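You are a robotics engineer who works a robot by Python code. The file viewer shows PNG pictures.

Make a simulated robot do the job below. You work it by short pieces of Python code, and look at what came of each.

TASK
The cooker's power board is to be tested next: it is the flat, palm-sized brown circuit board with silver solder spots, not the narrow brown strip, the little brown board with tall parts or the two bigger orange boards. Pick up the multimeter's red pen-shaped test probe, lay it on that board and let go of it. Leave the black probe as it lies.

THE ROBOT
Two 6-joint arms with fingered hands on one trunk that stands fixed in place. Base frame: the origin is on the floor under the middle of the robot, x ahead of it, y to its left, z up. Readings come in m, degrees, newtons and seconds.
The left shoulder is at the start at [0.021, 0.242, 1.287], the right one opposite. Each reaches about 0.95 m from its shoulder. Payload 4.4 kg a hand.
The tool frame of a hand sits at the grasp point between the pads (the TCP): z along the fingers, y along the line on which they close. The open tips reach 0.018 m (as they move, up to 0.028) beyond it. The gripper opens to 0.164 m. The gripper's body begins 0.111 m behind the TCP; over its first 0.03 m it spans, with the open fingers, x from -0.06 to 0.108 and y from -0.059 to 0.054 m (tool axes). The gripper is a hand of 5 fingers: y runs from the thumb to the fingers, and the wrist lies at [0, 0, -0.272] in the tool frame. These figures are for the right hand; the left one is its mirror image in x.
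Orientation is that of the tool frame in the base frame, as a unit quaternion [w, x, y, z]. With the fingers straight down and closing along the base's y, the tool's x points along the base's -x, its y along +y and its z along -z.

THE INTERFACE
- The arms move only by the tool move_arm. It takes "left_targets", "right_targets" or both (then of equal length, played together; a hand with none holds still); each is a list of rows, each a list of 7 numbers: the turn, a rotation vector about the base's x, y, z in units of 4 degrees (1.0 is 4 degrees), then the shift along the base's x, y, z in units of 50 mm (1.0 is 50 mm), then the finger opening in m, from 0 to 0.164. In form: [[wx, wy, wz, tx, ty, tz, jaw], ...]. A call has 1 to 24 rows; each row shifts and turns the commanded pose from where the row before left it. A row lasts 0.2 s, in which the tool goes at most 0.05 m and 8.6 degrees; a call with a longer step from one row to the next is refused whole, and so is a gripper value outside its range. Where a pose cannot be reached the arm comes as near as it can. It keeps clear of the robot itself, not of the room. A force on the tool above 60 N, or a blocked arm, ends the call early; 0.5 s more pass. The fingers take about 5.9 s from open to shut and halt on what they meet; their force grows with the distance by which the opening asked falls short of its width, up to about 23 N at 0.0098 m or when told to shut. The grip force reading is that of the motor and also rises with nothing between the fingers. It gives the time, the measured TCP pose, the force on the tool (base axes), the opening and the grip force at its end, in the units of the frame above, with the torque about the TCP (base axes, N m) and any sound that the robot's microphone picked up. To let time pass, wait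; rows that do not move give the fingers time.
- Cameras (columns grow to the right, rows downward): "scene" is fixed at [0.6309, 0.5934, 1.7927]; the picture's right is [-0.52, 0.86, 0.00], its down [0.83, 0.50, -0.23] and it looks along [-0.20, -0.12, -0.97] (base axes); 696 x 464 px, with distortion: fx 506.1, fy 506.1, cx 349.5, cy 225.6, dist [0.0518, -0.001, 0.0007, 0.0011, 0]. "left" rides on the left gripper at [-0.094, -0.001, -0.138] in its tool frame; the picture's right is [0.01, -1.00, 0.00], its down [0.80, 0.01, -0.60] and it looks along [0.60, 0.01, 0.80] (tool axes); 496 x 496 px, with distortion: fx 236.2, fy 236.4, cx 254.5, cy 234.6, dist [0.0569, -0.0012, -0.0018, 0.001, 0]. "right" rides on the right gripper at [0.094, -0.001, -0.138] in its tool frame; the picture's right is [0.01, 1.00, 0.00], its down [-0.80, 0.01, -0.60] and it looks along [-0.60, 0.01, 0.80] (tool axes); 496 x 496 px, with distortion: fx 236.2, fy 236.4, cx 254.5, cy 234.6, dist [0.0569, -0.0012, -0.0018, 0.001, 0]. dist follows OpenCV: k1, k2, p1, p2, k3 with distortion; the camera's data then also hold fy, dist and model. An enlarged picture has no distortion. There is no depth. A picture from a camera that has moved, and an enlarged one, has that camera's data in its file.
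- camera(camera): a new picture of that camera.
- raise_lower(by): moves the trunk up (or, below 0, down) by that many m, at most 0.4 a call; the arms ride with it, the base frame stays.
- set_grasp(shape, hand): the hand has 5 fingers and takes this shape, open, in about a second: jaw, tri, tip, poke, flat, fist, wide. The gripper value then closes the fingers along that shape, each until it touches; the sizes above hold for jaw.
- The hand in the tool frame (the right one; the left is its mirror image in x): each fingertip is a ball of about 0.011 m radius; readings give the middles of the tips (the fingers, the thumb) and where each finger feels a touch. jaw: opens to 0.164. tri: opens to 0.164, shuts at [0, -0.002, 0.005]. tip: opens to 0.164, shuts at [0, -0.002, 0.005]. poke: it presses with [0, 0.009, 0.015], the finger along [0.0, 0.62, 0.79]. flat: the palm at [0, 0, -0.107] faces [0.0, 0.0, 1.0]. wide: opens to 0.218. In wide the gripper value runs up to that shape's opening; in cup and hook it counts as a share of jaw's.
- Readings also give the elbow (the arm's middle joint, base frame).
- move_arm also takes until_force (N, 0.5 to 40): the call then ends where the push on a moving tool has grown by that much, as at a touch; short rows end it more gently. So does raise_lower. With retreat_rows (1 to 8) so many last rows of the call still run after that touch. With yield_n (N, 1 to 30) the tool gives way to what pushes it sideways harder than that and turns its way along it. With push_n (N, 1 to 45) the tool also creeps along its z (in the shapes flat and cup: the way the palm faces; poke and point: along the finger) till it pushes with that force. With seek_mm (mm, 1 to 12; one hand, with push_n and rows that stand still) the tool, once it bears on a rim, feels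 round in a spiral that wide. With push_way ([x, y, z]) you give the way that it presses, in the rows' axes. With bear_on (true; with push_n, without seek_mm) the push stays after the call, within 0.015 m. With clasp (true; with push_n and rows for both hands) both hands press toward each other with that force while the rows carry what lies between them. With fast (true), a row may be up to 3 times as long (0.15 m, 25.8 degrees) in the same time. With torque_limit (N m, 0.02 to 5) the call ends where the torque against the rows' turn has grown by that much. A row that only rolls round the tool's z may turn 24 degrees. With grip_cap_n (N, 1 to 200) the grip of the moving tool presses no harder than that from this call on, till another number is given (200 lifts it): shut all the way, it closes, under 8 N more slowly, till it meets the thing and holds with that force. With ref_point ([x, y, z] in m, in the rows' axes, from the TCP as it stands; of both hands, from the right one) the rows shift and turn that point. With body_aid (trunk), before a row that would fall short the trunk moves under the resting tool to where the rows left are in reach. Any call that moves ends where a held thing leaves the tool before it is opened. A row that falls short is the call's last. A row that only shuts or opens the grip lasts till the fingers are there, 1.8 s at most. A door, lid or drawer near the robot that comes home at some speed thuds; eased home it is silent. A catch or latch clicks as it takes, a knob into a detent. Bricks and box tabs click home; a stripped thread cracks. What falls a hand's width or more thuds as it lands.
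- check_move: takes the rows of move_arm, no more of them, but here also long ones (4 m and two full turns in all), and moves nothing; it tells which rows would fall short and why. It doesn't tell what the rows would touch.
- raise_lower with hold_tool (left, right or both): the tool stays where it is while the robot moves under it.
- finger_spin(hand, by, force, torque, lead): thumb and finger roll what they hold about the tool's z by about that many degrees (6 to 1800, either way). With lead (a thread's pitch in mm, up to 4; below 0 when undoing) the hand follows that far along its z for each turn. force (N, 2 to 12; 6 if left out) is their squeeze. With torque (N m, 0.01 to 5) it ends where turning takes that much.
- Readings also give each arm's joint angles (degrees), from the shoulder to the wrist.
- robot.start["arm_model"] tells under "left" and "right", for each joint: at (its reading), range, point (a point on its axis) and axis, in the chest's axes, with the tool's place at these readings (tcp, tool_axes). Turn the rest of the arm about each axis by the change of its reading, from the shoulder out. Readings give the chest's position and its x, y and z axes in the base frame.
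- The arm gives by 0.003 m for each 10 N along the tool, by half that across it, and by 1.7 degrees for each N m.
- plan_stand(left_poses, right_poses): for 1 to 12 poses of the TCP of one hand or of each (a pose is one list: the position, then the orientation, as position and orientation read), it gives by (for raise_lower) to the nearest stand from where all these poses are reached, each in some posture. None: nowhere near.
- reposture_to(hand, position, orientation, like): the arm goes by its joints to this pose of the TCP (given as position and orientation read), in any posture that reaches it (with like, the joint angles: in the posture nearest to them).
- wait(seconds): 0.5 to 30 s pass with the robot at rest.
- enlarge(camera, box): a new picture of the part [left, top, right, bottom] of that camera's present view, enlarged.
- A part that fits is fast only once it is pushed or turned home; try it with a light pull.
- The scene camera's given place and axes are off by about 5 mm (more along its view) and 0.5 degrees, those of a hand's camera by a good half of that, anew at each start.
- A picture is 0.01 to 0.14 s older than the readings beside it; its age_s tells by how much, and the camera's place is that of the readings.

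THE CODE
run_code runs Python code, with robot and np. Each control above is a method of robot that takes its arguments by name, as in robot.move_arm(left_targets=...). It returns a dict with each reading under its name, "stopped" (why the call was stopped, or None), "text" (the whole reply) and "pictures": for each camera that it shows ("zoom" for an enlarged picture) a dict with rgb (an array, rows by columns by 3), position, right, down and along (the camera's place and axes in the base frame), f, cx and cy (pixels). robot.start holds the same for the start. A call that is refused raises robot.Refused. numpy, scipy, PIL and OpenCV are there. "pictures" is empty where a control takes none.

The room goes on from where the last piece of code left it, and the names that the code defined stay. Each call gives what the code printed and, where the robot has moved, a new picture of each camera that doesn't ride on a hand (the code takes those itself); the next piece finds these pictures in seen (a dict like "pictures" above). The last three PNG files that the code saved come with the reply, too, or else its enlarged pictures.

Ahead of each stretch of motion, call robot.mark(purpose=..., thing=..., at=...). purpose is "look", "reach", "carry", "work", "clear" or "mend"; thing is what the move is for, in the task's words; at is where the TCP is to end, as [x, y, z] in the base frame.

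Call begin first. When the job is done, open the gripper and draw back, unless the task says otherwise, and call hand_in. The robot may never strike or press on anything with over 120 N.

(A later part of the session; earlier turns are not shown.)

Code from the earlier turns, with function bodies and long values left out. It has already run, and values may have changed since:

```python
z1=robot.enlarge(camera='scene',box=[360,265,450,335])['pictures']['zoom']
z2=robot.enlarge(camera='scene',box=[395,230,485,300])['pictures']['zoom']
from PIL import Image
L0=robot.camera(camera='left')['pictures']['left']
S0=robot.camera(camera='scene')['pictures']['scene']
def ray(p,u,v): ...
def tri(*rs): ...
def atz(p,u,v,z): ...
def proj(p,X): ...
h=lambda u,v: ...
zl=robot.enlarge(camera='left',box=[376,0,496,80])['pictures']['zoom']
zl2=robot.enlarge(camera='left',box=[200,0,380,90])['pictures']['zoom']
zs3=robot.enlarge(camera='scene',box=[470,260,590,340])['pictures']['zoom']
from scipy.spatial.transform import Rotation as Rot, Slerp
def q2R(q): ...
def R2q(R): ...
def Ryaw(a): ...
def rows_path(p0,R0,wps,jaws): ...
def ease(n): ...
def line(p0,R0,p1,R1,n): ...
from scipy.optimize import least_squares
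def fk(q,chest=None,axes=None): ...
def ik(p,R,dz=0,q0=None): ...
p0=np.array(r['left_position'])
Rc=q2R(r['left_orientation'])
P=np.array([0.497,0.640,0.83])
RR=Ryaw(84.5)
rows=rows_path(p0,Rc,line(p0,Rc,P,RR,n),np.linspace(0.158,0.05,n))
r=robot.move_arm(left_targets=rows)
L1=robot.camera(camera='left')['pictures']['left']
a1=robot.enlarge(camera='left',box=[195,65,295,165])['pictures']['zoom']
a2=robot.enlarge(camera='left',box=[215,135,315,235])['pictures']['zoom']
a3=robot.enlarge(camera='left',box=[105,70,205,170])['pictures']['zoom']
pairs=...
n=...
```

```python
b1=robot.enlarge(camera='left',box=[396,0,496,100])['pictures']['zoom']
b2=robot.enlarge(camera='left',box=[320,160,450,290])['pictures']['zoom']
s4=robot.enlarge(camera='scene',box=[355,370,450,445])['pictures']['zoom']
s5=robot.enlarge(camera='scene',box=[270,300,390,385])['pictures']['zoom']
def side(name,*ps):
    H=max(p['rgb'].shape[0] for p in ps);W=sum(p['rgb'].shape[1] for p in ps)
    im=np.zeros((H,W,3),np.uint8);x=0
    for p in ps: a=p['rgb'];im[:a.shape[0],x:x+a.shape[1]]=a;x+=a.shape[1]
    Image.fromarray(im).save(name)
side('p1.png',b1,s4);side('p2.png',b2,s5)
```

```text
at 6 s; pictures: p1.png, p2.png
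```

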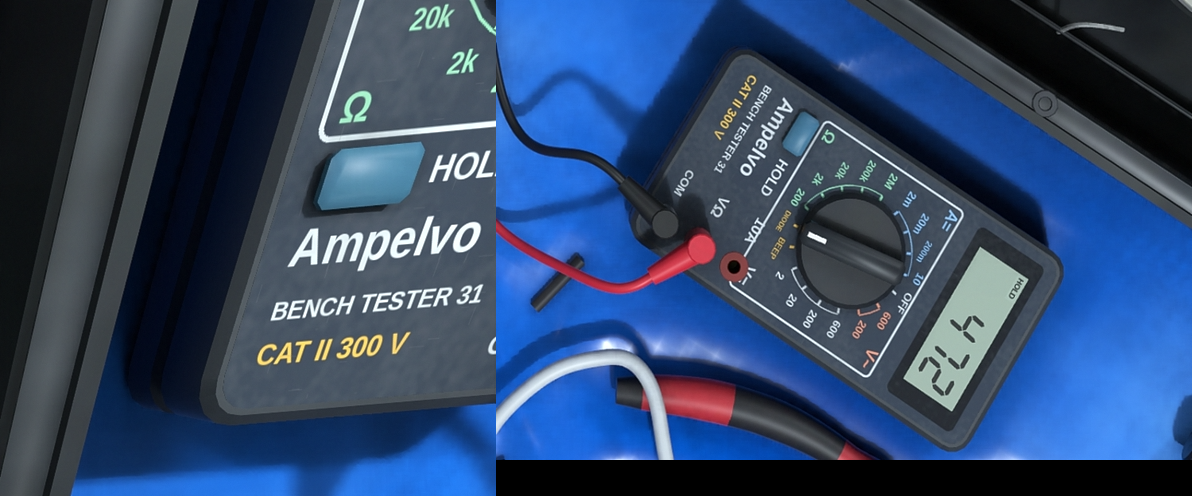

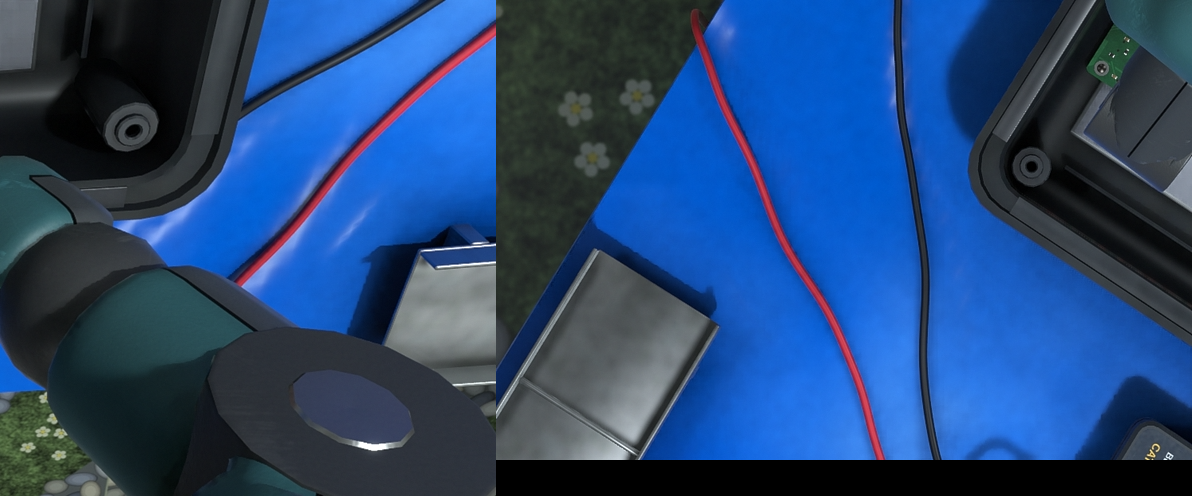

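```python
obs={}
def add(n,cam,p,uv,s=1.0): obs.setdefault(n,[]).append((cam,p,uv,s))
for n,A,a,B,b in pairs:
    if n not in obs: add(n,'S',A,a,1.5)
    add(n,'L1',B,h(*b),1.5)
for n,a,b in [('board corner',(320,59),(302,156)),('cap0',(305,88),(345,88)),('transistor',(366,160),(237,39))]:
    add(n,'S',z2,a,1.5);add(n,'L0',zl,b,1.5)
add('transistor','L1',a3,h(203,803),1.5)
for n,a,b in [('screw2',(331,180),(189,118)),('clip2',(305,185),(234,55)),('rim ring',(223,21),(329,206)),('boss2',(439,279),(58,112))]:
    add(n,'S',zs3,a,1.5);add(n,'L0',zl2,b,1.5)
for n,a,b in [('bit',(1171,137),(604,597)),('blk tip',(878,355),(878,271)),('ring',(1234,603),(284,195))]:
    add(n,'S',S0,h(*a),.7);add(n,'L0',L0,h(*b),.7)
add('boss','S',S0,h(860,452),.5);add('boss','L0',zl,(410,216),1.5)
for n,a,b in [('omega',(828-496,136),(356,107)),('2k',(818-496,181),(462,63)),('V',(718-496,136),(399,343)),('boss3',(1031-496,166),(133,130))]:
    add(n,'S',s5 if n=='boss3' else s4,a,1.5);add(n,'L1',b2 if n=='boss3' else b1,b,1.5)
def corr(p,cam,C):
    q=dict(p);A=np.array([p['right'],p['down'],p['along']]).T
    c=C['S'] if cam=='S' else C['L']+C.get(cam,0)
    q['position']=np.array(p['position'])+A@c[:3]
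    A=A@Rot.from_rotvec(c[3:]).as_matrix()
    q['right'],q['down'],q['along']=A.T;return q
def BA(eq=(),verbose=True):
    names=list(obs);views=sorted({o[0] for v in obs.values() for o in v}-{'S'});cams=['S','L']+views
    X0=[tri(*[ray(p,*uv) for _,p,uv,_ in obs[n]])[0] for n in names]
    sig={'S':np.r_[.004,.004,.008,np.radians([.4,.4,.4])],'L':np.r_[.002,.002,.004,np.radians([.25,.25,.25])]}
    for v in views: sig[v]=np.r_[[.0005]*3,np.radians([.15]*3)]
    pre=[]
    for i,n in enumerate(names):
        for cam,p,uv,s in obs[n]:
            A=np.array([p['right'],p['down'],p['along']]).T;d=np.linalg.solve(A,ray(p,*uv)[1]);pre.append((i,cam,np.array(p['position']),A,d[:2]/d[2],s/p['f']))
    def f(x):
        C={c:x[6*k:6*k+6]*sig[c] for k,c in enumerate(cams)};X=x[6*len(cams):].reshape(-1,3);res=list(x[:6*len(cams)])
        CC={c:(C['S'] if c=='S' else C['L']+C[c]) for c in ['S']+views};RM={c:Rot.from_rotvec(v[3:]).as_matrix() for c,v in CC.items()}
        for i,cam,o,A,m,s in pre:
            Y=RM[cam].T@(A.T@(X[i]-o)-CC[cam][:3]);res+=list((Y[:2]/Y[2]-m)/s)
        for a,b,s in eq: res.append((X[names.index(a),2]-X[names.index(b),2])/s)
        return np.array(res)
    s=least_squares(f,np.r_[np.zeros(6*len(cams)),np.ravel(X0)],x_scale='jac')
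    cov=np.linalg.inv(s.jac.T@s.jac);sd=np.sqrt(np.diag(cov))[6*len(cams):].reshape(-1,3)
    C={c:s.x[6*k:6*k+6]*sig[c] for k,c in enumerate(cams)};X=dict(zip(names,s.x[6*len(cams):].reshape(-1,3)))
    if verbose:
        print('cost',2*s.cost,len(s.fun)-len(s.x))
        for c in cams: print(c,(C[c][:3]*1000).round(1),np.degrees(C[c][3:]).round(2))
        for n,d in zip(names,sd): print(n,X[n].round(4),(d*1000).round(1))
    return C,X
eq=[('boss','boss3',.001),('clip','clip2',.002),('hscrew','screw2',.002)]
C,X=BA()
C,X=BA(eq)
```

```text
cost 14.201838925409588 43
S [ 0.   1.7 -1.5] [-0.17  0.21  0.04]
L [-0.9  0.1  0.3] [ 0.11 -0.02 -0.06]
L0 [-0. -0. -0.] [ 0.06 -0.02  0.03]
L1 [-0.  0.  0.] [-0.02  0.01 -0.05]
tip [0.5027 0.7135 0.714 ] [1.2 1.8 5.3]
nose [0.502  0.6984 0.7235] [1.2 1.9 5. ]
guard [0.5007 0.6755 0.7303] [1.3 2.1 4.7]
rear [0.4966 0.5968 0.7587] [1.4 2.6 4.3]
disc [0.5117 0.6597 0.7185] [1.3 2.2 4.8]
cap [0.5323 0.647  0.725 ] [1.4 2.3 4.6]
cap2 [0.4876 0.6224 0.7238] [1.4 2.4 4.7]
screwA [0.4723 0.6161 0.7175] [1.4 2.5 4.8]
screwB [0.5443 0.6138 0.7173] [1.5 2.5 4.7]
usb big [0.4744 0.6861 0.7289] [1.3 2.  4.9]
usb small [0.4728 0.6617 0.7225] [1.3 2.2 4.9]
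gold [0.5442 0.6344 0.722 ] [1.5 2.4 4.6]
blk1 [0.4731 0.6435 0.7215] [1.4 2.3 4.8]
blk2 [0.4727 0.6295 0.726 ] [1.4 2.4 4.7]
clip [0.481  0.7228 0.777 ] [1.2 1.7 4.9]
hscrew [0.445  0.709  0.7474] [1.4 1.8 4.9]
capA [0.3952 0.7228 0.7348] [1.6 1.8 5. ]
capB [0.3845 0.7137 0.7344] [1.7 1.9 4.9]
capC [0.4081 0.705  0.735 ] [1.5 1.9 5. ]
film [0.4189 0.6959 0.7339] [1.5 2.  4.9]
IC [0.396  0.6975 0.7294] [1.6 2.  5. ]
D3 [0.3969 0.6701 0.7261] [1.6 2.2 4.9]
D3 pad [0.4012 0.678  0.7256] [1.6 2.1 5. ]
J24 [0.3838 0.6849 0.7278] [1.7 2.1 4.9]
board corner [0.3453 0.6416 0.7257] [1.9 2.4 5. ]
cap0 [0.3584 0.6417 0.7344] [1.8 2.4 5. ]
transistor [0.3685 0.6707 0.7289] [1.7 2.2 4.9]
screw2 [0.3507 0.8519 0.7469] [1.6 1.2 5.3]
clip2 [0.3653 0.8375 0.7776] [1.5 1.2 5. ]
rim ring [0.3212 0.7916 0.7525] [1.8 1.5 5.1]
boss2 [0.3554 0.9082 0.7203] [1.6 1.3 5.8]
bit [-0.2056  0.7438  0.6975] [8.7 3.4 8.7]
blk tip [0.2124 0.5798 0.7093] [3.  3.4 5.9]
ring [0.2784 1.0111 0.7576] [ 2.8  4.  10.5]
boss [0.3314 0.6165 0.7427] [2.  2.7 5.1]
omega [0.6564 0.7306 0.7289] [1.8 1.9 4.4]
2k [0.6699 0.7341 0.7281] [1.9 1.9 4.3]
V [0.6746 0.6999 0.7283] [1.9 2.  4.4]
boss3 [0.5912 0.609  0.7429] [1.7 2.5 4.4]
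cost 14.247314702933073 46
S [ 0.1  1.7 -1.5] [-0.17  0.21  0.04]
L [-0.9  0.1  0.4] [ 0.12 -0.02 -0.06]
L0 [-0. -0. -0.] [ 0.06 -0.02  0.03]
L1 [-0.  0.  0.] [-0.01  0.01 -0.05]
tip [0.5027 0.7135 0.714 ] [1.2 1.7 5.2]
nose [0.502  0.6984 0.7235] [1.2 1.8 4.9]
guard [0.5007 0.6755 0.7303] [1.3 1.9 4.6]
rear [0.4966 0.5968 0.7586] [1.4 2.4 4.2]
disc [0.5117 0.6597 0.7185] [1.3 2.1 4.7]
cap [0.5323 0.647  0.725 ] [1.4 2.1 4.5]
cap2 [0.4876 0.6224 0.7238] [1.4 2.3 4.6]
screwA [0.4723 0.6161 0.7175] [1.4 2.4 4.7]
screwB [0.5443 0.6138 0.7173] [1.5 2.4 4.6]
usb big [0.4744 0.6862 0.7289] [1.3 1.9 4.8]
usb small [0.4728 0.6617 0.7225] [1.3 2.1 4.7]
gold [0.5442 0.6344 0.7219] [1.4 2.2 4.5]
blk1 [0.4731 0.6435 0.7214] [1.4 2.2 4.7]
blk2 [0.4727 0.6295 0.726 ] [1.4 2.3 4.6]
clip [0.4811 0.7228 0.7774] [1.2 1.6 4.5]
hscrew [0.4449 0.709  0.7473] [1.3 1.7 4.6]
capA [0.3951 0.7229 0.7348] [1.6 1.7 4.8]
capB [0.3845 0.7137 0.7344] [1.7 1.7 4.8]
capC [0.4081 0.7051 0.735 ] [1.5 1.8 4.8]
film [0.4189 0.6959 0.7339] [1.5 1.8 4.8]
IC [0.396  0.6975 0.7294] [1.6 1.8 4.8]
D3 [0.3969 0.6701 0.7261] [1.6 2.  4.8]
D3 pad [0.4012 0.678  0.7256] [1.6 2.  4.8]
J24 [0.3838 0.685  0.7278] [1.7 1.9 4.8]
board corner [0.3453 0.6416 0.7257] [1.8 2.3 4.7]
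cap0 [0.3584 0.6417 0.7344] [1.7 2.3 4.7]
transistor [0.3685 0.6707 0.7289] [1.7 2.  4.6]
screw2 [0.3507 0.8519 0.7471] [1.6 1.2 4.7]
clip2 [0.3653 0.8375 0.7775] [1.4 1.2 4.5]
rim ring [0.3212 0.7916 0.7525] [1.7 1.5 4.7]
boss2 [0.3554 0.9082 0.7203] [1.6 1.3 5.3]
bit [-0.2057  0.7438  0.6974] [8.4 3.4 8.5]
blk tip [0.2124 0.5798 0.7093] [2.9 3.3 5.7]
ring [0.2784 1.0111 0.7576] [2.6 3.9 9.9]
boss [0.3314 0.6166 0.7428] [1.9 2.4 4.5]
omega [0.6564 0.7306 0.7289] [1.7 1.7 4.3]
2k [0.6699 0.7341 0.7281] [1.8 1.7 4.3]
V [0.6746 0.6999 0.7283] [1.9 1.9 4.3]
boss3 [0.5912 0.609  0.7428] [1.6 2.4 4.4]
at 6 s; pictures: none, as the robot has not moved
```

```python
A2=corr(a2,'L1',C);A1=corr(a1,'L1',C);Z1=corr(z1,'S',C);Z2=corr(z2,'S',C);ZS3=corr(zs3,'S',C)
for u,vs in ((300,(787,797,838,878)),(650,(762,772,822,857))):
    print([atz(A2,*h(u,v),0.7525) for v in vs])
print('usb big',[atz(A1,*h(*a),0.7289) for a in [(219,488),(448,472),(464,655),(246,671)]])
print('heater rim',[atz(Z1,*a,0.777) for a in [(567,400),(575,320),(620,225),(690,150)]],[atz(ZS3,*a,0.777) for a in [(130,104),(429,420),(380,255)]])
pts=np.array([atz(Z1,*a,0.777) for a in [(567,400),(575,320),(620,225),(690,150)]]+[atz(ZS3,*a,0.777) for a in [(130,104),(429,420),(380,255)]])[:,:2]
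s=least_squares(lambda c:np.linalg.norm(pts-c[:2],axis=1)-c[2],[.45,.8,.09]);HC=s.x;print('heater',HC,s.fun)
BC=np.array([atz(Z2,*a,0.7255) for a in [(320,59),(192,141),(368,403),(503,322)]]);print('board',BC,BC.mean(0))
d=X['guard']-X['rear'];print('yaw',np.degrees(np.arctan2(d[1],d[0])),'pitch',np.degrees(np.arcsin(d[2]/np.linalg.norm(d))),np.linalg.norm(d))
print('dia',np.linalg.norm(atz(A2,*h(410,450),.745)-atz(A2,*h(501,450),.745)),'guard',np.linalg.norm(atz(A1,*h(562,665),.73)-atz(A1,*h(704,660),.73)))
def Rhand(yaw,pitch,roll):
    # yaw: heading of -tool x (probe rear->tip); pitch: tip down; roll: wrist toward finger side
    return Ryaw(yaw)*Rot.from_euler('y',pitch,degrees=True)*Rot.from_euler('x',roll,degrees=True)
print(Rhand(87,17,8).as_matrix().round(2))
for roll in (0,7,12,18):
    Rg=Rhand(87,17,roll);Pg=np.array([0.498,0.63,0.755])
    for dz in (0,-.05,-.1,-.2):
        q,e,el=ik(Pg,Rg,dz,r['left_joint angles']);print(roll,dz,q.round(0),round(e,4))
    print(robot.check_move(left_targets=rows_path(P,RR,[(Pg,Rg)],[0.03]))['text'])
```

```text
[array([0.479 , 0.6017, 0.7525]), array([0.4788, 0.6004, 0.7525]), array([0.4781, 0.5952, 0.7525]), array([0.4774, 0.59  , 0.7525])]
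[array([0.5164, 0.601 , 0.7525]), array([0.5163, 0.5998, 0.7525]), array([0.516 , 0.5935, 0.7525]), array([0.5158, 0.5889, 0.7525])]
usb big [array([0.4644, 0.6943, 0.7289]), array([0.4855, 0.6933, 0.7289]), array([0.4848, 0.6775, 0.7289]), array([0.4638, 0.6783, 0.7289])]
heater rim [array([0.5094, 0.7284, 0.777 ]), array([0.4874, 0.719 , 0.777 ]), array([0.4554, 0.717 , 0.777 ]), array([0.4245, 0.7244, 0.777 ])] [array([0.3715, 0.7725, 0.777 ]), array([0.4149, 0.9102, 0.777 ]), array([0.3733, 0.8709, 0.777 ])]
heater [0.46272805 0.81949789 0.10277192] [-4.14232527e-04  7.10111498e-04 -1.24057933e-05 -2.78053841e-04
 -1.49510243e-04 -2.32197324e-04  3.76288655e-04]
board [[0.3453 0.6418 0.7255]
 [0.3907 0.6193 0.7255]
 [0.4358 0.7092 0.7255]
 [0.3905 0.7339 0.7255]] [0.390575 0.67605  0.7255  ]
yaw 87.06569172048748 pitch -19.780468466431834 0.08373673307818315
dia 0.009154780172128599 guard 0.013536986370680832
[[-0.05 -0.99  0.12]
 [-0.95  0.01 -0.3 ]
 [ 0.29 -0.13 -0.95]]
0 0 [  44.   48.    0.   10. -128.   77.  -47.] 0.115
0 -0.05 [  47.   50.    0.   10. -129.   84.  -47.] 0.0509
0 -0.1 [  49.   53.    0.   13. -130.   92.  -45.] 0.0
0 -0.2 [  43.   60.    0.   37. -121.  107.  -32.] 0.0
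left hand would fall short: row 1 (row 1: the arm is stretched; short by 0.026 m and 6.0 degrees; the last pose is in reach with the trunk moved by -0.1 m; with body_aid the robot looks for a place from which the rows are in reach)
left fingertips at the last pose, as now bent (base frame): [[0.46, 0.668, 0.738], [0.458, 0.641, 0.746], [0.457, 0.614, 0.754], [0.455, 0.586, 0.762], [0.536, 0.624, 0.752]]
7 0 [  42.   49.    0.   10. -121.   76.  -50.] 0.0468
7 -0.05 [  37.   52.    0.   24. -118.   85.  -42.] 0.0
7 -0.1 [  32.   56.    0.   38. -114.   92.  -34.] 0.0
7 -0.2 [  32.   64.    0.   49. -108.  101.  -26.] 0.0
left hand would fall short: row 1 (row 1: the arm is stretched; short by 0.009 m and 2.0 degrees; the last pose is in reach with the trunk moved by -0.05 m; with body_aid the robot looks for a place from which the rows are in reach)
left fingertips at the last pose, as now bent (base frame): [[0.461, 0.667, 0.734], [0.459, 0.639, 0.742], [0.458, 0.612, 0.75], [0.456, 0.585, 0.758], [0.537, 0.625, 0.757]]
12 0 [  40.   50.    0.   10. -115.   75.  -53.] 0.0016
12 -0.05 [  28.   54.    0.   36. -110.   83.  -38.] 0.0
12 -0.1 [  25.   58.    0.   46. -107.   87.  -31.] 0.0
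12 -0.2 [  26.   66.    0.   56. -100.   94.  -23.] 0.0
every row is in reach
left fingertips at the last pose, as now bent (base frame): [[0.462, 0.666, 0.731], [0.46, 0.638, 0.739], [0.459, 0.611, 0.747], [0.457, 0.584, 0.755], [0.536, 0.626, 0.761]]
18 0 [  25.   51.    0.   32. -105.   73.  -44.] 0.0
18 -0.05 [  20.   56.    0.   45. -102.   77.  -35.] 0.0
18 -0.1 [ 18.  61.   0.  53. -99.  80. -29.] 0.0
18 -0.2 [ 18.  70.   0.  62. -92.  85. -21.] 0.0
every row is in reach
left fingertips at the last pose, as now bent (base frame): [[0.463, 0.665, 0.727], [0.462, 0.637, 0.735], [0.46, 0.61, 0.744], [0.459, 0.583, 0.752], [0.536, 0.628, 0.765]]
at 6 s; pictures: scene
```

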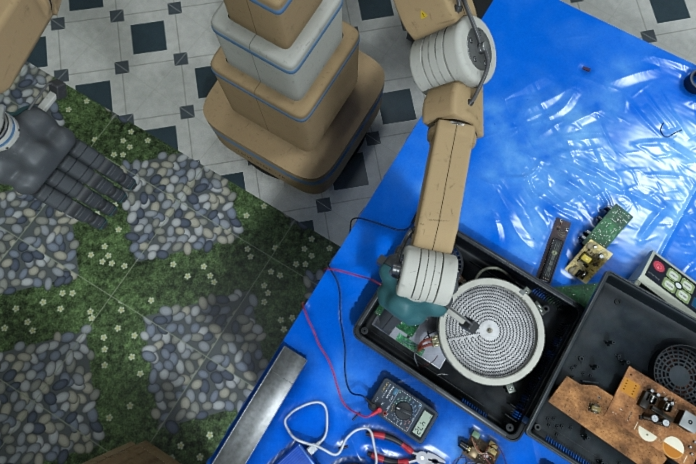

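```python
def grasp_pose(X,s0=0.033,delta=0.004,pitch=16.5,roll=-3):
    d=X['guard']-X['rear'];d/=np.linalg.norm(d)
    Rg=Rhand(np.degrees(np.arctan2(d[1],d[0])),pitch,roll)
    return X['rear']+s0*d-Rg.apply([0,-0.001,0.0053+delta]),Rg
Pg,Rg=grasp_pose(X);print(Pg)
Ppre=Pg+[0,0.004,0.03]
print(robot.plan_stand(left_poses=[[*Ppre,*R2q(Rg)],[*Pg,*R2q(Rg)],[0.39,0.66,0.745,*R2q(Rhand(102,3,-3))]])['text'])
for dz in (-.15,-.2,-.25):
    for p,R in ((P,RR),(Ppre,Rg),(Pg,Rg),([0.45,0.64,0.80],Rhand(95,10,-3)),([0.39,0.66,0.745],Rhand(102,3,-3)),([0.39,0.66,0.85],Rhand(102,3,-3))):
        q,e,el=ik(np.array(p),R,dz,r['left_joint angles']);print(dz,q.round(0),round(e,4),el.round(2))
```

```text
[0.49785216 0.63052655 0.75641271]
by: None
-0.15 [  33.   62.    0.   63. -126.  107.  -20.] 0.0 [0.2  0.54 1.02]
-0.15 [  49.   57.    0.   26. -129.  105.  -38.] 0.0 [0.26 0.5  1.06]
-0.15 [  49.   55.    0.   22. -130.  101.  -39.] 0.0 [0.27 0.5  1.05]
-0.15 [  27.   65.    0.   59. -113.  106.  -14.] 0.0 [0.17 0.55 1.03]
-0.15 [   9.   69.    0.   72. -109.   95.   -2.] 0.0 [0.09 0.57 1.02]
-0.15 [ 11.  80.   0.  76. -98. 100.   2.] 0.0 [0.09 0.59 1.09]
-0.2 [  37.   65.    0.   64. -124.  112.  -19.] 0.0 [0.2  0.54 1.  ]
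-0.2 [  50.   60.    0.   31. -128.  111.  -34.] 0.0 [0.26 0.51 1.02]
-0.2 [  47.   58.    0.   31. -127.  108.  -35.] 0.0 [0.26 0.51 1.01]
-0.2 [  29.   69.    0.   61. -110.  110.  -12.] 0.0 [0.17 0.56 1.  ]
-0.2 [  10.   75.    0.   75. -104.   97.    0.] 0.0 [0.09 0.58 1.  ]
-0.2 [ 14.  85.   0.  76. -95. 104.   3.] 0.0 [0.09 0.59 1.06]
-0.25 [  40.   67.    0.   65. -122.  115.  -19.] 0.0216 [0.2  0.55 0.97]
-0.25 [  54.   62.    0.   31. -128.  115.  -34.] 0.0199 [0.26 0.51 1.  ]
-0.25 [  49.   61.    0.   35. -126.  113.  -32.] 0.0 [0.25 0.51 0.97]
-0.25 [  33.   71.    0.   61. -109.  115.  -10.] 0.0 [0.17 0.56 0.97]
-0.25 [ 11.  80.   0.  76. -99. 100.   2.] 0.0 [0.09 0.59 0.98]
-0.25 [ 18.  87.   0.  75. -93. 109.   3.] 0.0 [0.1  0.59 1.04]
at 6 s; pictures: scene
```

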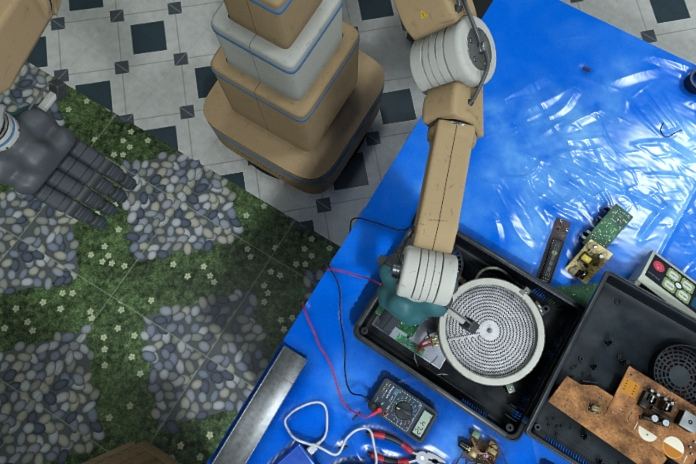

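```python
Pg,Rg=grasp_pose(X,pitch=16,roll=-1.5)
robot.mark(purpose='reach',thing='red test probe',at=[float(v) for v in Pg])
r=robot.raise_lower(by=-0.16,hold_tool='left');print(r['text'])
Ppre=Pg+[0,0.003,0.028]
p0=np.array(r['left_position']);Rc=q2R(r['left_orientation'])
print(robot.check_move(left_targets=rows_path(p0,Rc,[(Ppre,Rg),(Pg,Rg),(Pg+[0.003,0.003,-0.008],Rg)],[0.03]*3))['text'])
```

```text
time: 8.6
left_position: [0.4938, 0.6403, 0.8315]
left_orientation: [-0.003, -0.672, 0.741, 0.004]
left_wrist_force: [-0.7, -0.1, 0.3]
left_ft_torque: [-0.01, 0.01, 0.0]
left_grip_width: 0.0492
left_grasp_force: 0.0
left_shape: tri
left_fingertips: [[-0.0428, 0.0356, 0.0075], [-0.0138, 0.0359, 0.0072], [0.0142, 0.0356, 0.0072], [0.0431, 0.0357, 0.0072], [-0.0002, -0.041, 0.0037]]
left_joint angles: [30.4, 67.5, 0.0, 70.6, -118.0, 107.2, -15.2]
left_elbow: [0.1815, 0.5545, 1.0282]
right_position: [0.633, 0.0115, 0.7544]
right_orientation: [-0.002, 0.001, 1.0, -0.002]
right_wrist_force: [-0.3, -0.2, -1.0]
right_ft_torque: [-0.01, 0.01, 0.02]
right_grip_width: 0.1637
right_grasp_force: 0.1
right_shape: jaw
right_fingertips: [[0.0433, 0.0929, 0.0071], [0.0145, 0.0932, 0.0066], [-0.0146, 0.093, 0.0063], [-0.0432, 0.0934, 0.0072], [0.0, -0.0958, 0.0033]]
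right_joint angles: [61.6, -9.9, 0.0, 55.9, 1.8, -109.5, -65.6]
right_elbow: [0.3372, -0.1224, 0.9514]
trunk travel left (down, up): [-0.379, 0.363]
chest position: [0.0264, 0.0059, 1.1246]
chest axes: [[0.9973, -0.0003, -0.074], [0.0, 1.0, -0.0045], [0.074, 0.0045, 0.9972]]
every row is in reach
left fingertips at the last pose, as now bent (base frame): [[0.466, 0.673, 0.731], [0.464, 0.645, 0.739], [0.463, 0.618, 0.747], [0.462, 0.591, 0.755], [0.54, 0.628, 0.744]]
at 9 s; pictures: scene
```

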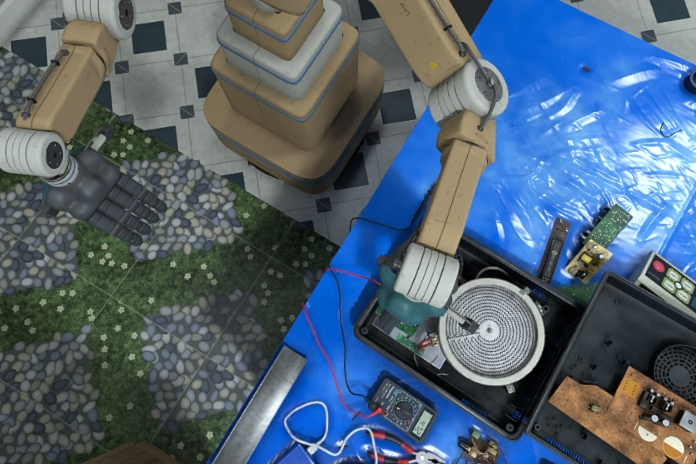

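```python
n=8
r=robot.move_arm(left_targets=rows_path(p0,Rc,line(p0,Rc,Ppre,Rg,n),np.linspace(0.046,0.028,n)));print(r['text']);print(Ppre,R2q(Rg))
L2=robot.camera(camera='left')['pictures']['left']
Image.fromarray(L2['rgb']).resize((992,992),Image.LANCZOS).save('L2.png')
L2c=corr(L2,'L2',C)
for n in X:
    uv=proj(L2c,X[n])
    if 0<uv[0]<496 and 0<uv[1]<496: print(n,uv.round(1))
```

```text
time: 11.4
left_position: [0.4951, 0.6329, 0.7848]
left_orientation: [-0.108, -0.681, 0.719, -0.083]
left_wrist_force: [-0.4, -0.7, -0.6]
left_ft_torque: [-0.02, -0.01, -0.01]
left_grip_width: 0.0291
left_grasp_force: 0.1
left_shape: tri
left_fingertips: [[-0.0431, 0.0253, 0.0065], [-0.014, 0.0256, 0.0056], [0.0141, 0.0263, 0.0059], [0.043, 0.0261, 0.006], [0.0008, -0.027, 0.0032]]
left_joint angles: [37.4, 62.7, 0.0, 47.9, -114.9, 107.4, -26.3]
left_elbow: [0.219, 0.5347, 1.0244]
right_position: [0.6329, 0.0115, 0.7543]
right_orientation: [-0.002, 0.001, 1.0, -0.001]
right_wrist_force: [-1.5, 0.3, -0.3]
right_ft_torque: [-0.01, 0.01, -0.02]
right_grip_width: 0.1637
right_grasp_force: 0.1
right_shape: jaw
right_fingertips: [[0.0433, 0.0929, 0.0071], [0.0145, 0.0932, 0.0066], [-0.0146, 0.093, 0.0063], [-0.0432, 0.0934, 0.0072], [0.0, -0.0958, 0.0033]]
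right_joint angles: [61.6, -9.8, 0.0, 55.9, 1.8, -109.4, -65.6]
right_elbow: [0.3372, -0.1224, 0.9514]
left joints allow a turn about the tool's z of: [140.0, -200.0]
trunk travel left (down, up): [-0.379, 0.363]
chest position: [0.0262, 0.006, 1.1249]
chest axes: [[0.9973, -0.0004, -0.0738], [0.0, 1.0, -0.0045], [0.0738, 0.0045, 0.9973]]
[0.49760393 0.63345634 0.78441956] [-0.10981700468555498, -0.6806880876123715, 0.719117427938022, -0.08645274836758579]
tip [261.3  42.2]
nose [261.2  79.2]
guard [260.8 122.3]
rear [260.4 227.3]
disc [276.4 134. ]
cap [302.8 152.5]
cap2 [249.2 179. ]
screwA [233.8 180.7]
screwB [311.9 179.1]
usb big [220.2 107.3]
usb small [225.3 137.2]
gold [315.6 162.9]
blk1 [229.6 157.4]
blk2 [231.2 174.8]
clip [206.   68.6]
hscrew [154.3  81.3]
capA [55.5 43.6]
capB [50.2 65.6]
capC [101.3  82.9]
film [128.2  98.7]
IC [93.5 93.7]
D3 [120.8 133.3]
D3 pad [120.9 121.8]
J24 [ 88.9 113.9]
board corner [ 78.9 167.5]
cap0 [ 89.7 173.7]
transistor [ 80.4 135.6]
blk tip [  4.2 208.3]
boss [ 73.6 203.8]
boss3 [371.8 200.4]
at 11 s; pictures: scene, L2.png
```

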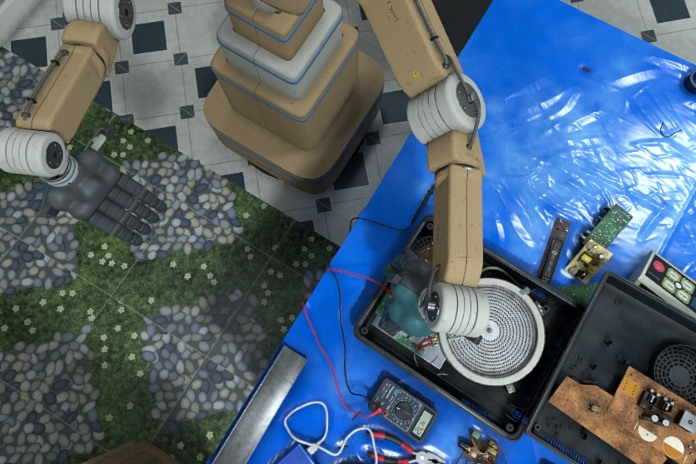

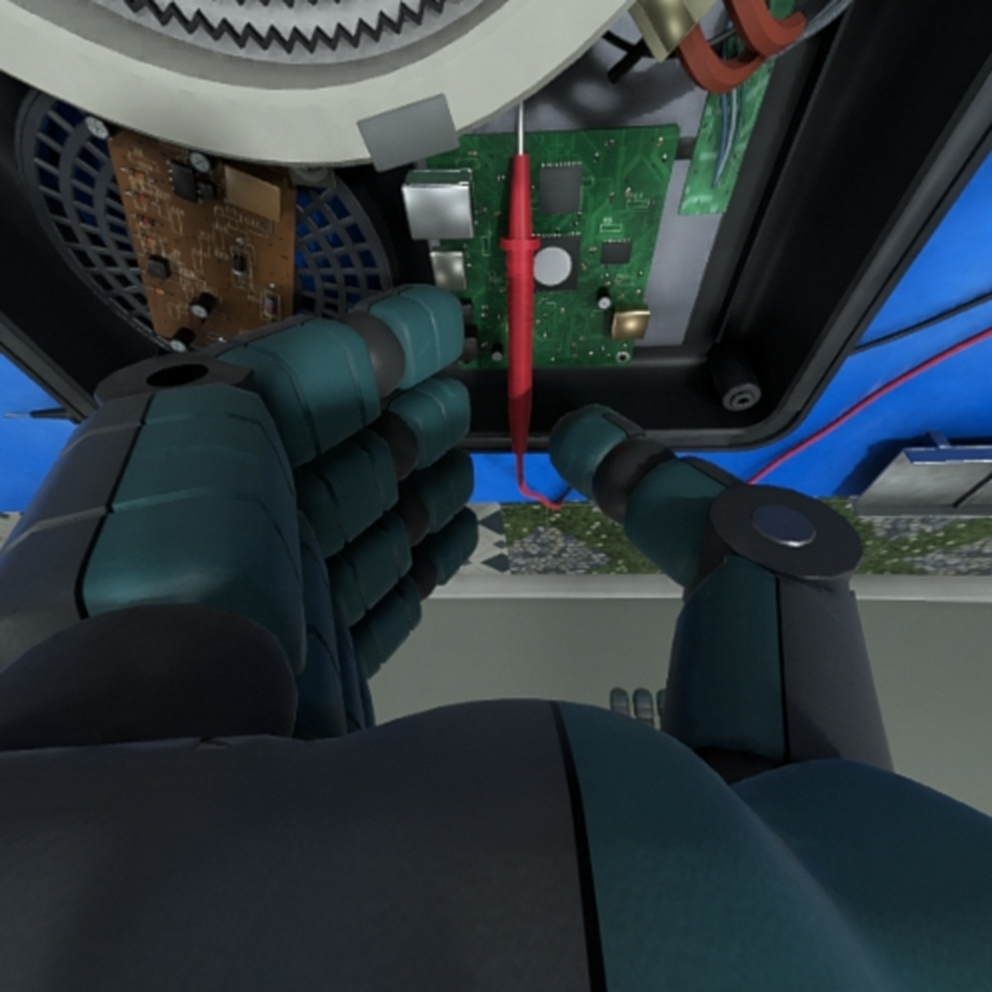

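```python
c1=robot.enlarge(camera='left',box=[170,40,290,160])['pictures']['zoom']
c2=robot.enlarge(camera='left',box=[240,110,385,255])['pictures']['zoom']
c3=robot.enlarge(camera='left',box=[30,50,165,185])['pictures']['zoom']
for n,z in (('c1',c1),('c2',c2),('c3',c3)):
    Image.fromarray(z['rgb']).resize((992,992),Image.LANCZOS).save(n+'.png')
    zc=corr(z,'L2',C)
    print(n,{k:tuple(((proj(zc,X[k])+.5)*2-.5).round(0).tolist()) for k in X if (0<proj(zc,X[k])).all() and (proj(zc,X[k])<496).all()})
```

```text
c1 {'tip': (752.0, 38.0), 'nose': (752.0, 321.0), 'guard': (749.0, 661.0), 'disc': (878.0, 756.0), 'usb big': (416.0, 542.0), 'usb small': (456.0, 782.0), 'blk1': (491.0, 946.0), 'clip': (304.0, 241.0)}
c2 {'guard': (144.0, 82.0), 'rear': (142.0, 800.0), 'disc': (251.0, 161.0), 'cap': (433.0, 286.0), 'cap2': (64.0, 466.0), 'screwB': (497.0, 468.0), 'gold': (521.0, 358.0), 'boss3': (903.0, 618.0)}
c3 {'hscrew': (903.0, 221.0), 'capB': (175.0, 141.0), 'capC': (522.0, 244.0), 'film': (710.0, 349.0), 'IC': (464.0, 322.0), 'D3': (650.0, 600.0), 'D3 pad': (653.0, 517.0), 'J24': (427.0, 467.0), 'board corner': (345.0, 857.0), 'cap0': (420.0, 901.0), 'transistor': (362.0, 625.0)}
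at 11 s; pictures: c1.png, c2.png, c3.png
```

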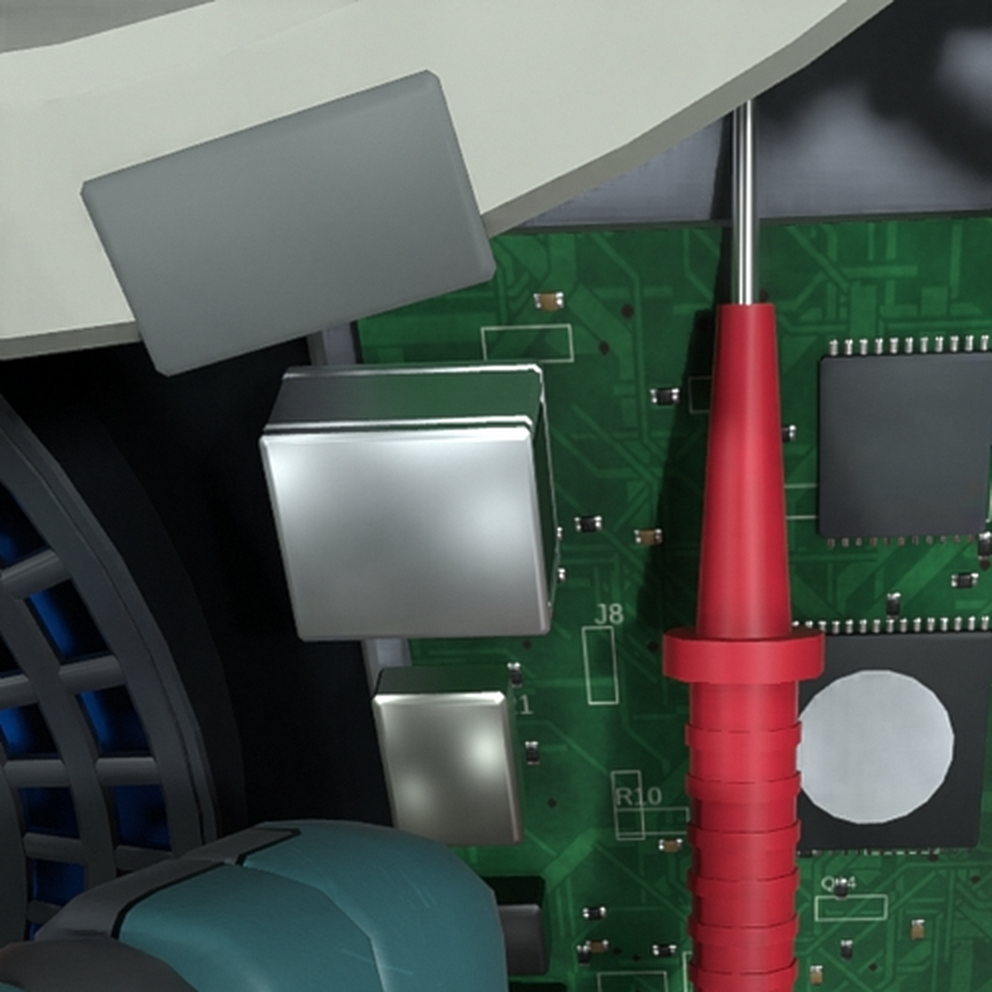

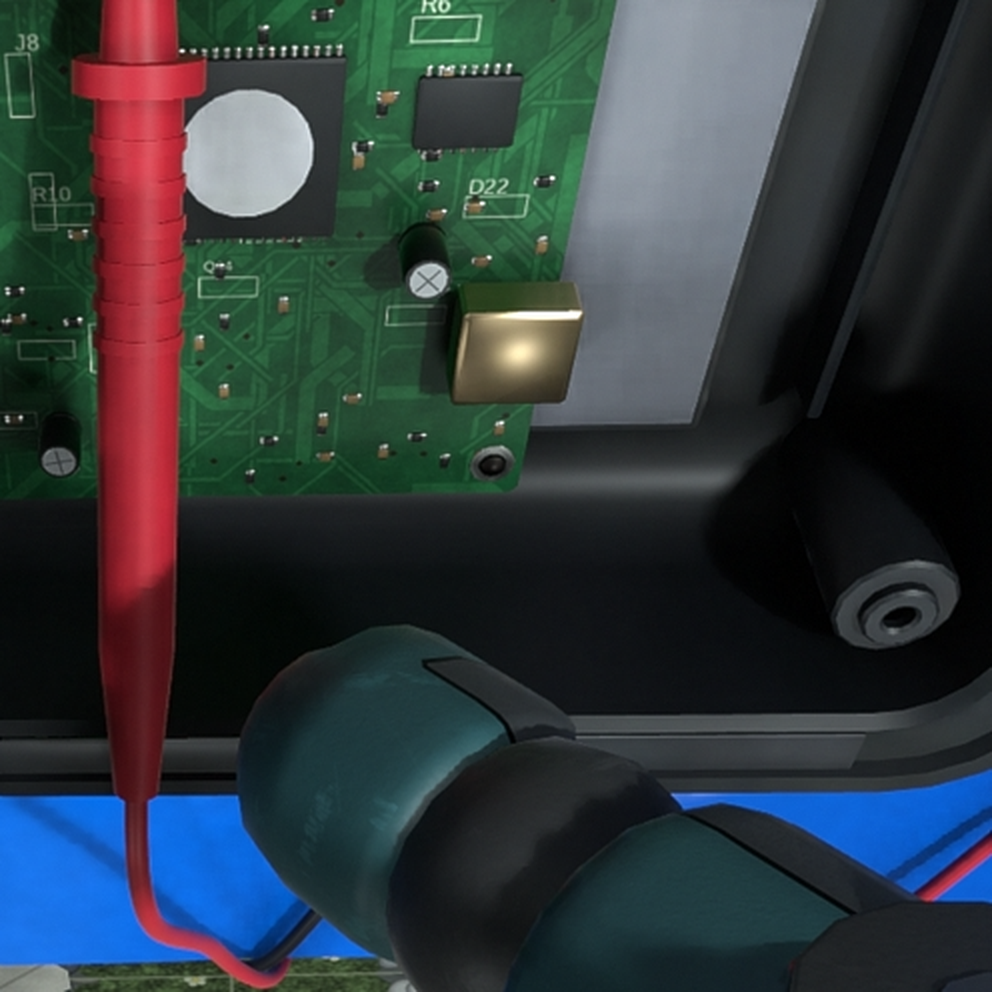

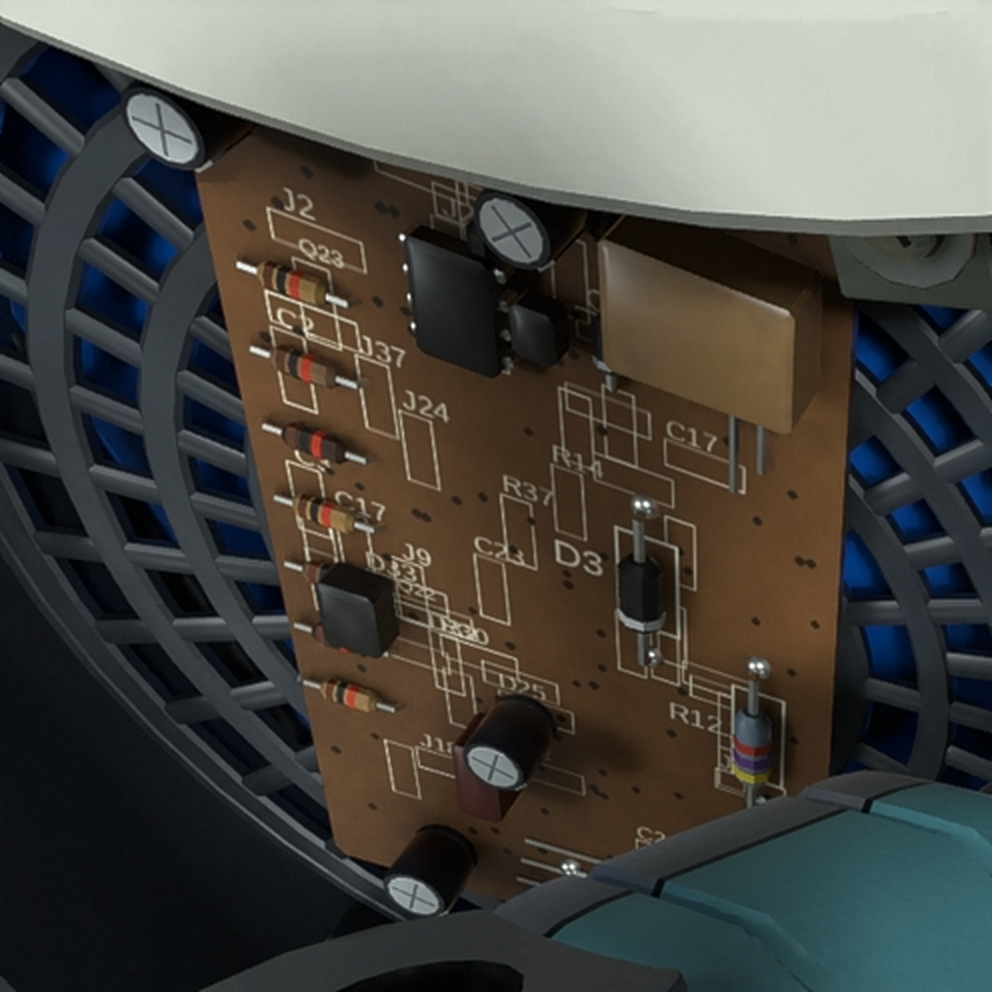

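```python
for n,p,uv in [('nose',c1,(746,308)),('guard',c1,(744,654)),('disc',c1,(873,747)),('usb big',c1,(408,537)),('usb small',c1,(449,770)),('clip',c1,(292,226)),
 ('rear',c2,(136,795)),('cap',c2,(428,280)),('cap2',c2,(59,461)),('screwB',c2,(492,464)),('gold',c2,(516,358)),('boss3',c2,(901,617)),
 ('capB',c3,(161,128)),('capC',c3,(512,231)),('film',c3,(698,335)),('IC',c3,(452,305)),('D3',c3,(640,593)),('D3 pad',c3,(643,508)),('J24',c3,(420,450)),('board corner',c3,(335,851)),('cap0',c3,(413,894)),('transistor',c3,(351,617))]:
    add(n,'L2',p,h(*uv),1.5)
add('capD','L2',c3,h(492,767),1.5);add('capD','S',z2,(318,160),1.5)
add('R12','L2',c3,h(752,750),1.5);add('R12','S',z2,(269,219),1.5)
add('redcap','L0',zl,(311,26),2);add('redcap','S',z2,(314,141),2)
C,X=BA(eq)
A2=corr(a2,'L1',C);A1=corr(a1,'L1',C);Z1=corr(z1,'S',C);Z2=corr(z2,'S',C);C2=corr(c2,'L2',C)
for z in (.746,.748,.75,.752,.754,.756):
    print(z,[atz(A2,*h(400,v),z)[1] for v in (780,790,833,872)],[atz(C2,*h(90,v),z)[1] for v in (721,738,775,797)])
```

```text
cost 20.643112953724792 93
S [ 0.3  1.8 -0.3] [-0.16  0.21  0.04]
L [-0.9 -0.2  1.3] [ 0.14 -0.   -0.08]
L0 [-0.  0. -0.] [ 0.05 -0.02  0.04]
L1 [-0.2 -0.  -0.1] [ 0.02 -0.03 -0.01]
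L2 [0.2 0.  0.1] [-0.02  0.05 -0.05]
tip [0.5024 0.7135 0.713 ] [1.1 1.2 3.7]
nose [0.5017 0.6984 0.7221] [1.1 1.3 2.7]
guard [0.5004 0.6756 0.7297] [1.1 1.3 2.6]
rear [0.4963 0.5969 0.7575] [1.3 1.6 2.5]
disc [0.5114 0.6597 0.7172] [1.2 1.4 2.7]
cap [0.5319 0.647  0.7238] [1.2 1.4 2.6]
cap2 [0.4873 0.6225 0.7227] [1.3 1.6 2.7]
screwA [0.472  0.6161 0.7165] [1.3 1.6 2.9]
screwB [0.5439 0.6139 0.7163] [1.3 1.6 2.7]
usb big [0.4742 0.6863 0.7289] [1.1 1.3 2.7]
usb small [0.4724 0.6617 0.7208] [1.2 1.4 2.7]
gold [0.5438 0.6346 0.7217] [1.3 1.5 2.6]
blk1 [0.4728 0.6436 0.7204] [1.2 1.5 2.9]
blk2 [0.4723 0.6296 0.725 ] [1.3 1.5 2.8]
clip [0.4808 0.7228 0.7766] [1.  1.2 2.3]
hscrew [0.4446 0.709  0.7463] [1.2 1.2 3.1]
capA [0.3948 0.7229 0.7336] [1.4 1.3 3.2]
capB [0.3843 0.7137 0.7336] [1.3 1.3 2.7]
capC [0.4077 0.7051 0.7338] [1.2 1.3 2.7]
film [0.4184 0.696  0.7325] [1.2 1.3 2.7]
IC [0.3953 0.6976 0.7275] [1.3 1.3 2.7]
D3 [0.3967 0.6702 0.7255] [1.3 1.4 2.7]
D3 pad [0.4009 0.6781 0.7247] [1.3 1.4 2.7]
J24 [0.3831 0.6849 0.7255] [1.3 1.4 2.7]
board corner [0.3451 0.6417 0.725 ] [1.4 1.6 2.7]
cap0 [0.3583 0.6416 0.7334] [1.4 1.6 2.7]
transistor [0.3683 0.6708 0.7282] [1.3 1.4 2.7]
screw2 [0.3505 0.8519 0.7462] [1.2 1.1 3. ]
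clip2 [0.365  0.8375 0.7767] [1.1 1.1 2.7]
rim ring [0.321  0.7916 0.7517] [1.3 1.2 3.1]
boss2 [0.3551 0.9082 0.7194] [1.2 1.2 3.7]
bit [-0.2056  0.7438  0.6966] [6.8 3.1 7. ]
blk tip [0.2123 0.5799 0.7086] [2.2 2.6 4. ]
ring [0.2781 1.0112 0.7564] [2.2 3.8 9.2]
boss [0.3313 0.6167 0.7422] [1.5 1.7 2.7]
omega [0.656  0.7306 0.7281] [1.4 1.3 2.8]
2k [0.6695 0.7341 0.7273] [1.4 1.3 2.7]
V [0.6742 0.6999 0.7275] [1.5 1.4 2.7]
boss3 [0.5908 0.6091 0.7422] [1.4 1.6 2.5]
capD [0.3769 0.6569 0.7336] [1.4 1.5 2.7]
R12 [0.4004 0.6531 0.7268] [1.3 1.5 2.7]
redcap [0.3708 0.653  0.7283] [1.4 1.6 2.9]
0.746 [np.float64(0.5981), np.float64(0.5969), np.float64(0.5913), np.float64(0.5861)] [np.float64(0.5984), np.float64(0.5951), np.float64(0.5875), np.float64(0.5828)]
0.748 [np.float64(0.5994), np.float64(0.5981), np.float64(0.5926), np.float64(0.5874)] [np.float64(0.6006), np.float64(0.5973), np.float64(0.5898), np.float64(0.5852)]
0.75 [np.float64(0.6006), np.float64(0.5993), np.float64(0.5938), np.float64(0.5887)] [np.float64(0.6028), np.float64(0.5996), np.float64(0.5922), np.float64(0.5876)]
0.752 [np.float64(0.6018), np.float64(0.6006), np.float64(0.5951), np.float64(0.5901)] [np.float64(0.605), np.float64(0.6018), np.float64(0.5945), np.float64(0.59)]
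0.754 [np.float64(0.603), np.float64(0.6018), np.float64(0.5964), np.float64(0.5914)] [np.float64(0.6072), np.float64(0.6041), np.float64(0.5969), np.float64(0.5924)]
0.756 [np.float64(0.6042), np.float64(0.603), np.float64(0.5977), np.float64(0.5927)] [np.float64(0.6094), np.float64(0.6063), np.float64(0.5992), np.float64(0.5949)]
at 11 s; pictures: none, as the robot has not moved
```

```python
Pg,Rg2=grasp_pose(X,s0=0.032,delta=0.004,pitch=16,roll=-1.5);print(Pg)
p0=np.array(r['left_position'])
n=6
r=robot.move_arm(left_targets=rows_path(p0,Rg,line(p0,Rg,Pg,Rg,n),np.linspace(0.027,0.022,n)),until_force=4)
def show(r): print('\n'.join(l for l in r['text'].split('\n') if not l.startswith(('right','chest','trunk'))))
show(r)
def snap(name):
    p=robot.camera(camera='left')['pictures']['left'];Image.fromarray(p['rgb']).resize((992,992),Image.LANCZOS).save(name+'.png');return p
def zoom(name,box,cam='left'):
    p=robot.enlarge(camera=cam,box=box)['pictures']['zoom'];a=p['rgb'];Image.fromarray(a).resize((a.shape[1]*2,a.shape[0]*2),Image.LANCZOS).save(name+'.png');return p
d1=zoom('d1',[160,90,360,290])
pm=np.array(r['left_position']);Rm=q2R(r['left_orientation'])
print('tips',(pm+Rm.apply(r['left_fingertips'])).round(4))
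print('probe in tool',Rm.inv().apply(np.array([X['rear'],X['guard'],X['nose']])-pm).round(4))
```

```text
[0.4972553  0.62960429 0.75584493]
time: 13.4
left_position: [0.4993, 0.6282, 0.7578]
left_orientation: [-0.11, -0.68, 0.72, -0.084]
left_wrist_force: [0.0, -0.1, -0.7]
left_ft_torque: [0.01, -0.01, 0.02]
left_grip_width: 0.0226
left_grasp_force: 8.6
left_shape: tri
left_fingertips: [[-0.0424, 0.0207, 0.0067], [-0.014, 0.0211, 0.0053], [0.0141, 0.021, 0.006], [0.0436, 0.0206, 0.006], [0.0, -0.0199, 0.0009]]
left_joint angles: [37.1, 60.6, 0.0, 45.9, -116.6, 105.0, -27.6]
left_elbow: [0.2226, 0.5292, 1.0098]
left joints allow a turn about the tool's z of: [140.0, -200.0]
stopped in row 6 (left hand): the force on the tool changed by as much as was asked; the commanded pose now lies on the row's line, as far along as the tool got
tips [[0.4805 0.6684 0.7404]
 [0.4787 0.6415 0.7495]
 [0.4774 0.6143 0.7565]
 [0.4763 0.5859 0.7645]
 [0.5191 0.6267 0.7564]]
probe in tool [[ 0.0302  0.0011  0.0089]
 [-0.0533  0.0009  0.0142]
 [-0.0773  0.0008  0.0152]]
at 13 s; pictures: scene, d1.png
```

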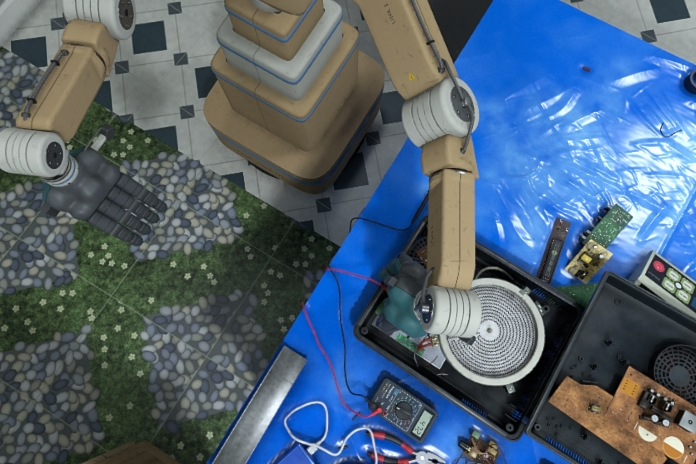

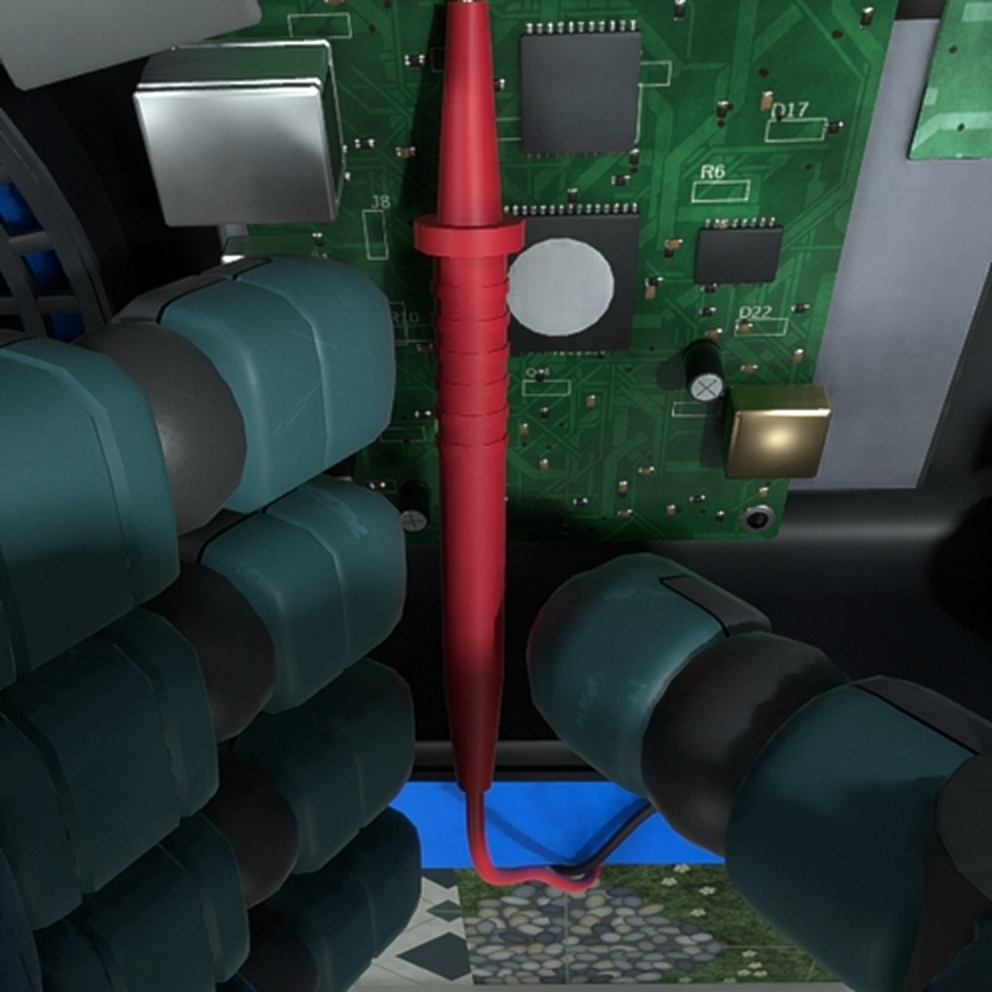

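```python
D1=corr(d1,'L3',C)
print({k:tuple(((proj(D1,X[k])+.5)*2-.5).round(0).tolist()) for k in ('nose','guard','rear','disc','cap','cap2','screwB','gold','usb big')})
d2=zoom('d2',[190,170,310,290]);L3=snap('L3')
s6=zoom('s6',[340,240,460,340],'scene')
print([k for k in r.keys()])
```

```text
{'nose': (464.0, -11.0), 'guard': (466.0, 221.0), 'rear': (472.0, 778.0), 'disc': (557.0, 276.0), 'cap': (704.0, 376.0), 'cap2': (410.0, 511.0), 'screwB': (756.0, 510.0), 'gold': (775.0, 433.0), 'usb big': (234.0, 143.0)}
['stopped', 'text', 'time', 'left_position', 'left_orientation', 'left_wrist_force', 'left_ft_torque', 'left_grip_width', 'left_grasp_force', 'left_shape', 'left_fingertips', 'left_joint angles', 'left_elbow', 'right_position', 'right_orientation', 'right_wrist_force', 'right_ft_torque', 'right_grip_width', 'right_grasp_force', 'right_shape', 'right_fingertips', 'right_joint angles', 'right_elbow', "left joints allow a turn about the tool's z of", 'trunk travel left (down, up)', 'chest position', 'chest axes', 'stopped in row 6 (left hand)', 'pictures']
at 13 s; pictures: d2.png, L3.png, s6.png
```

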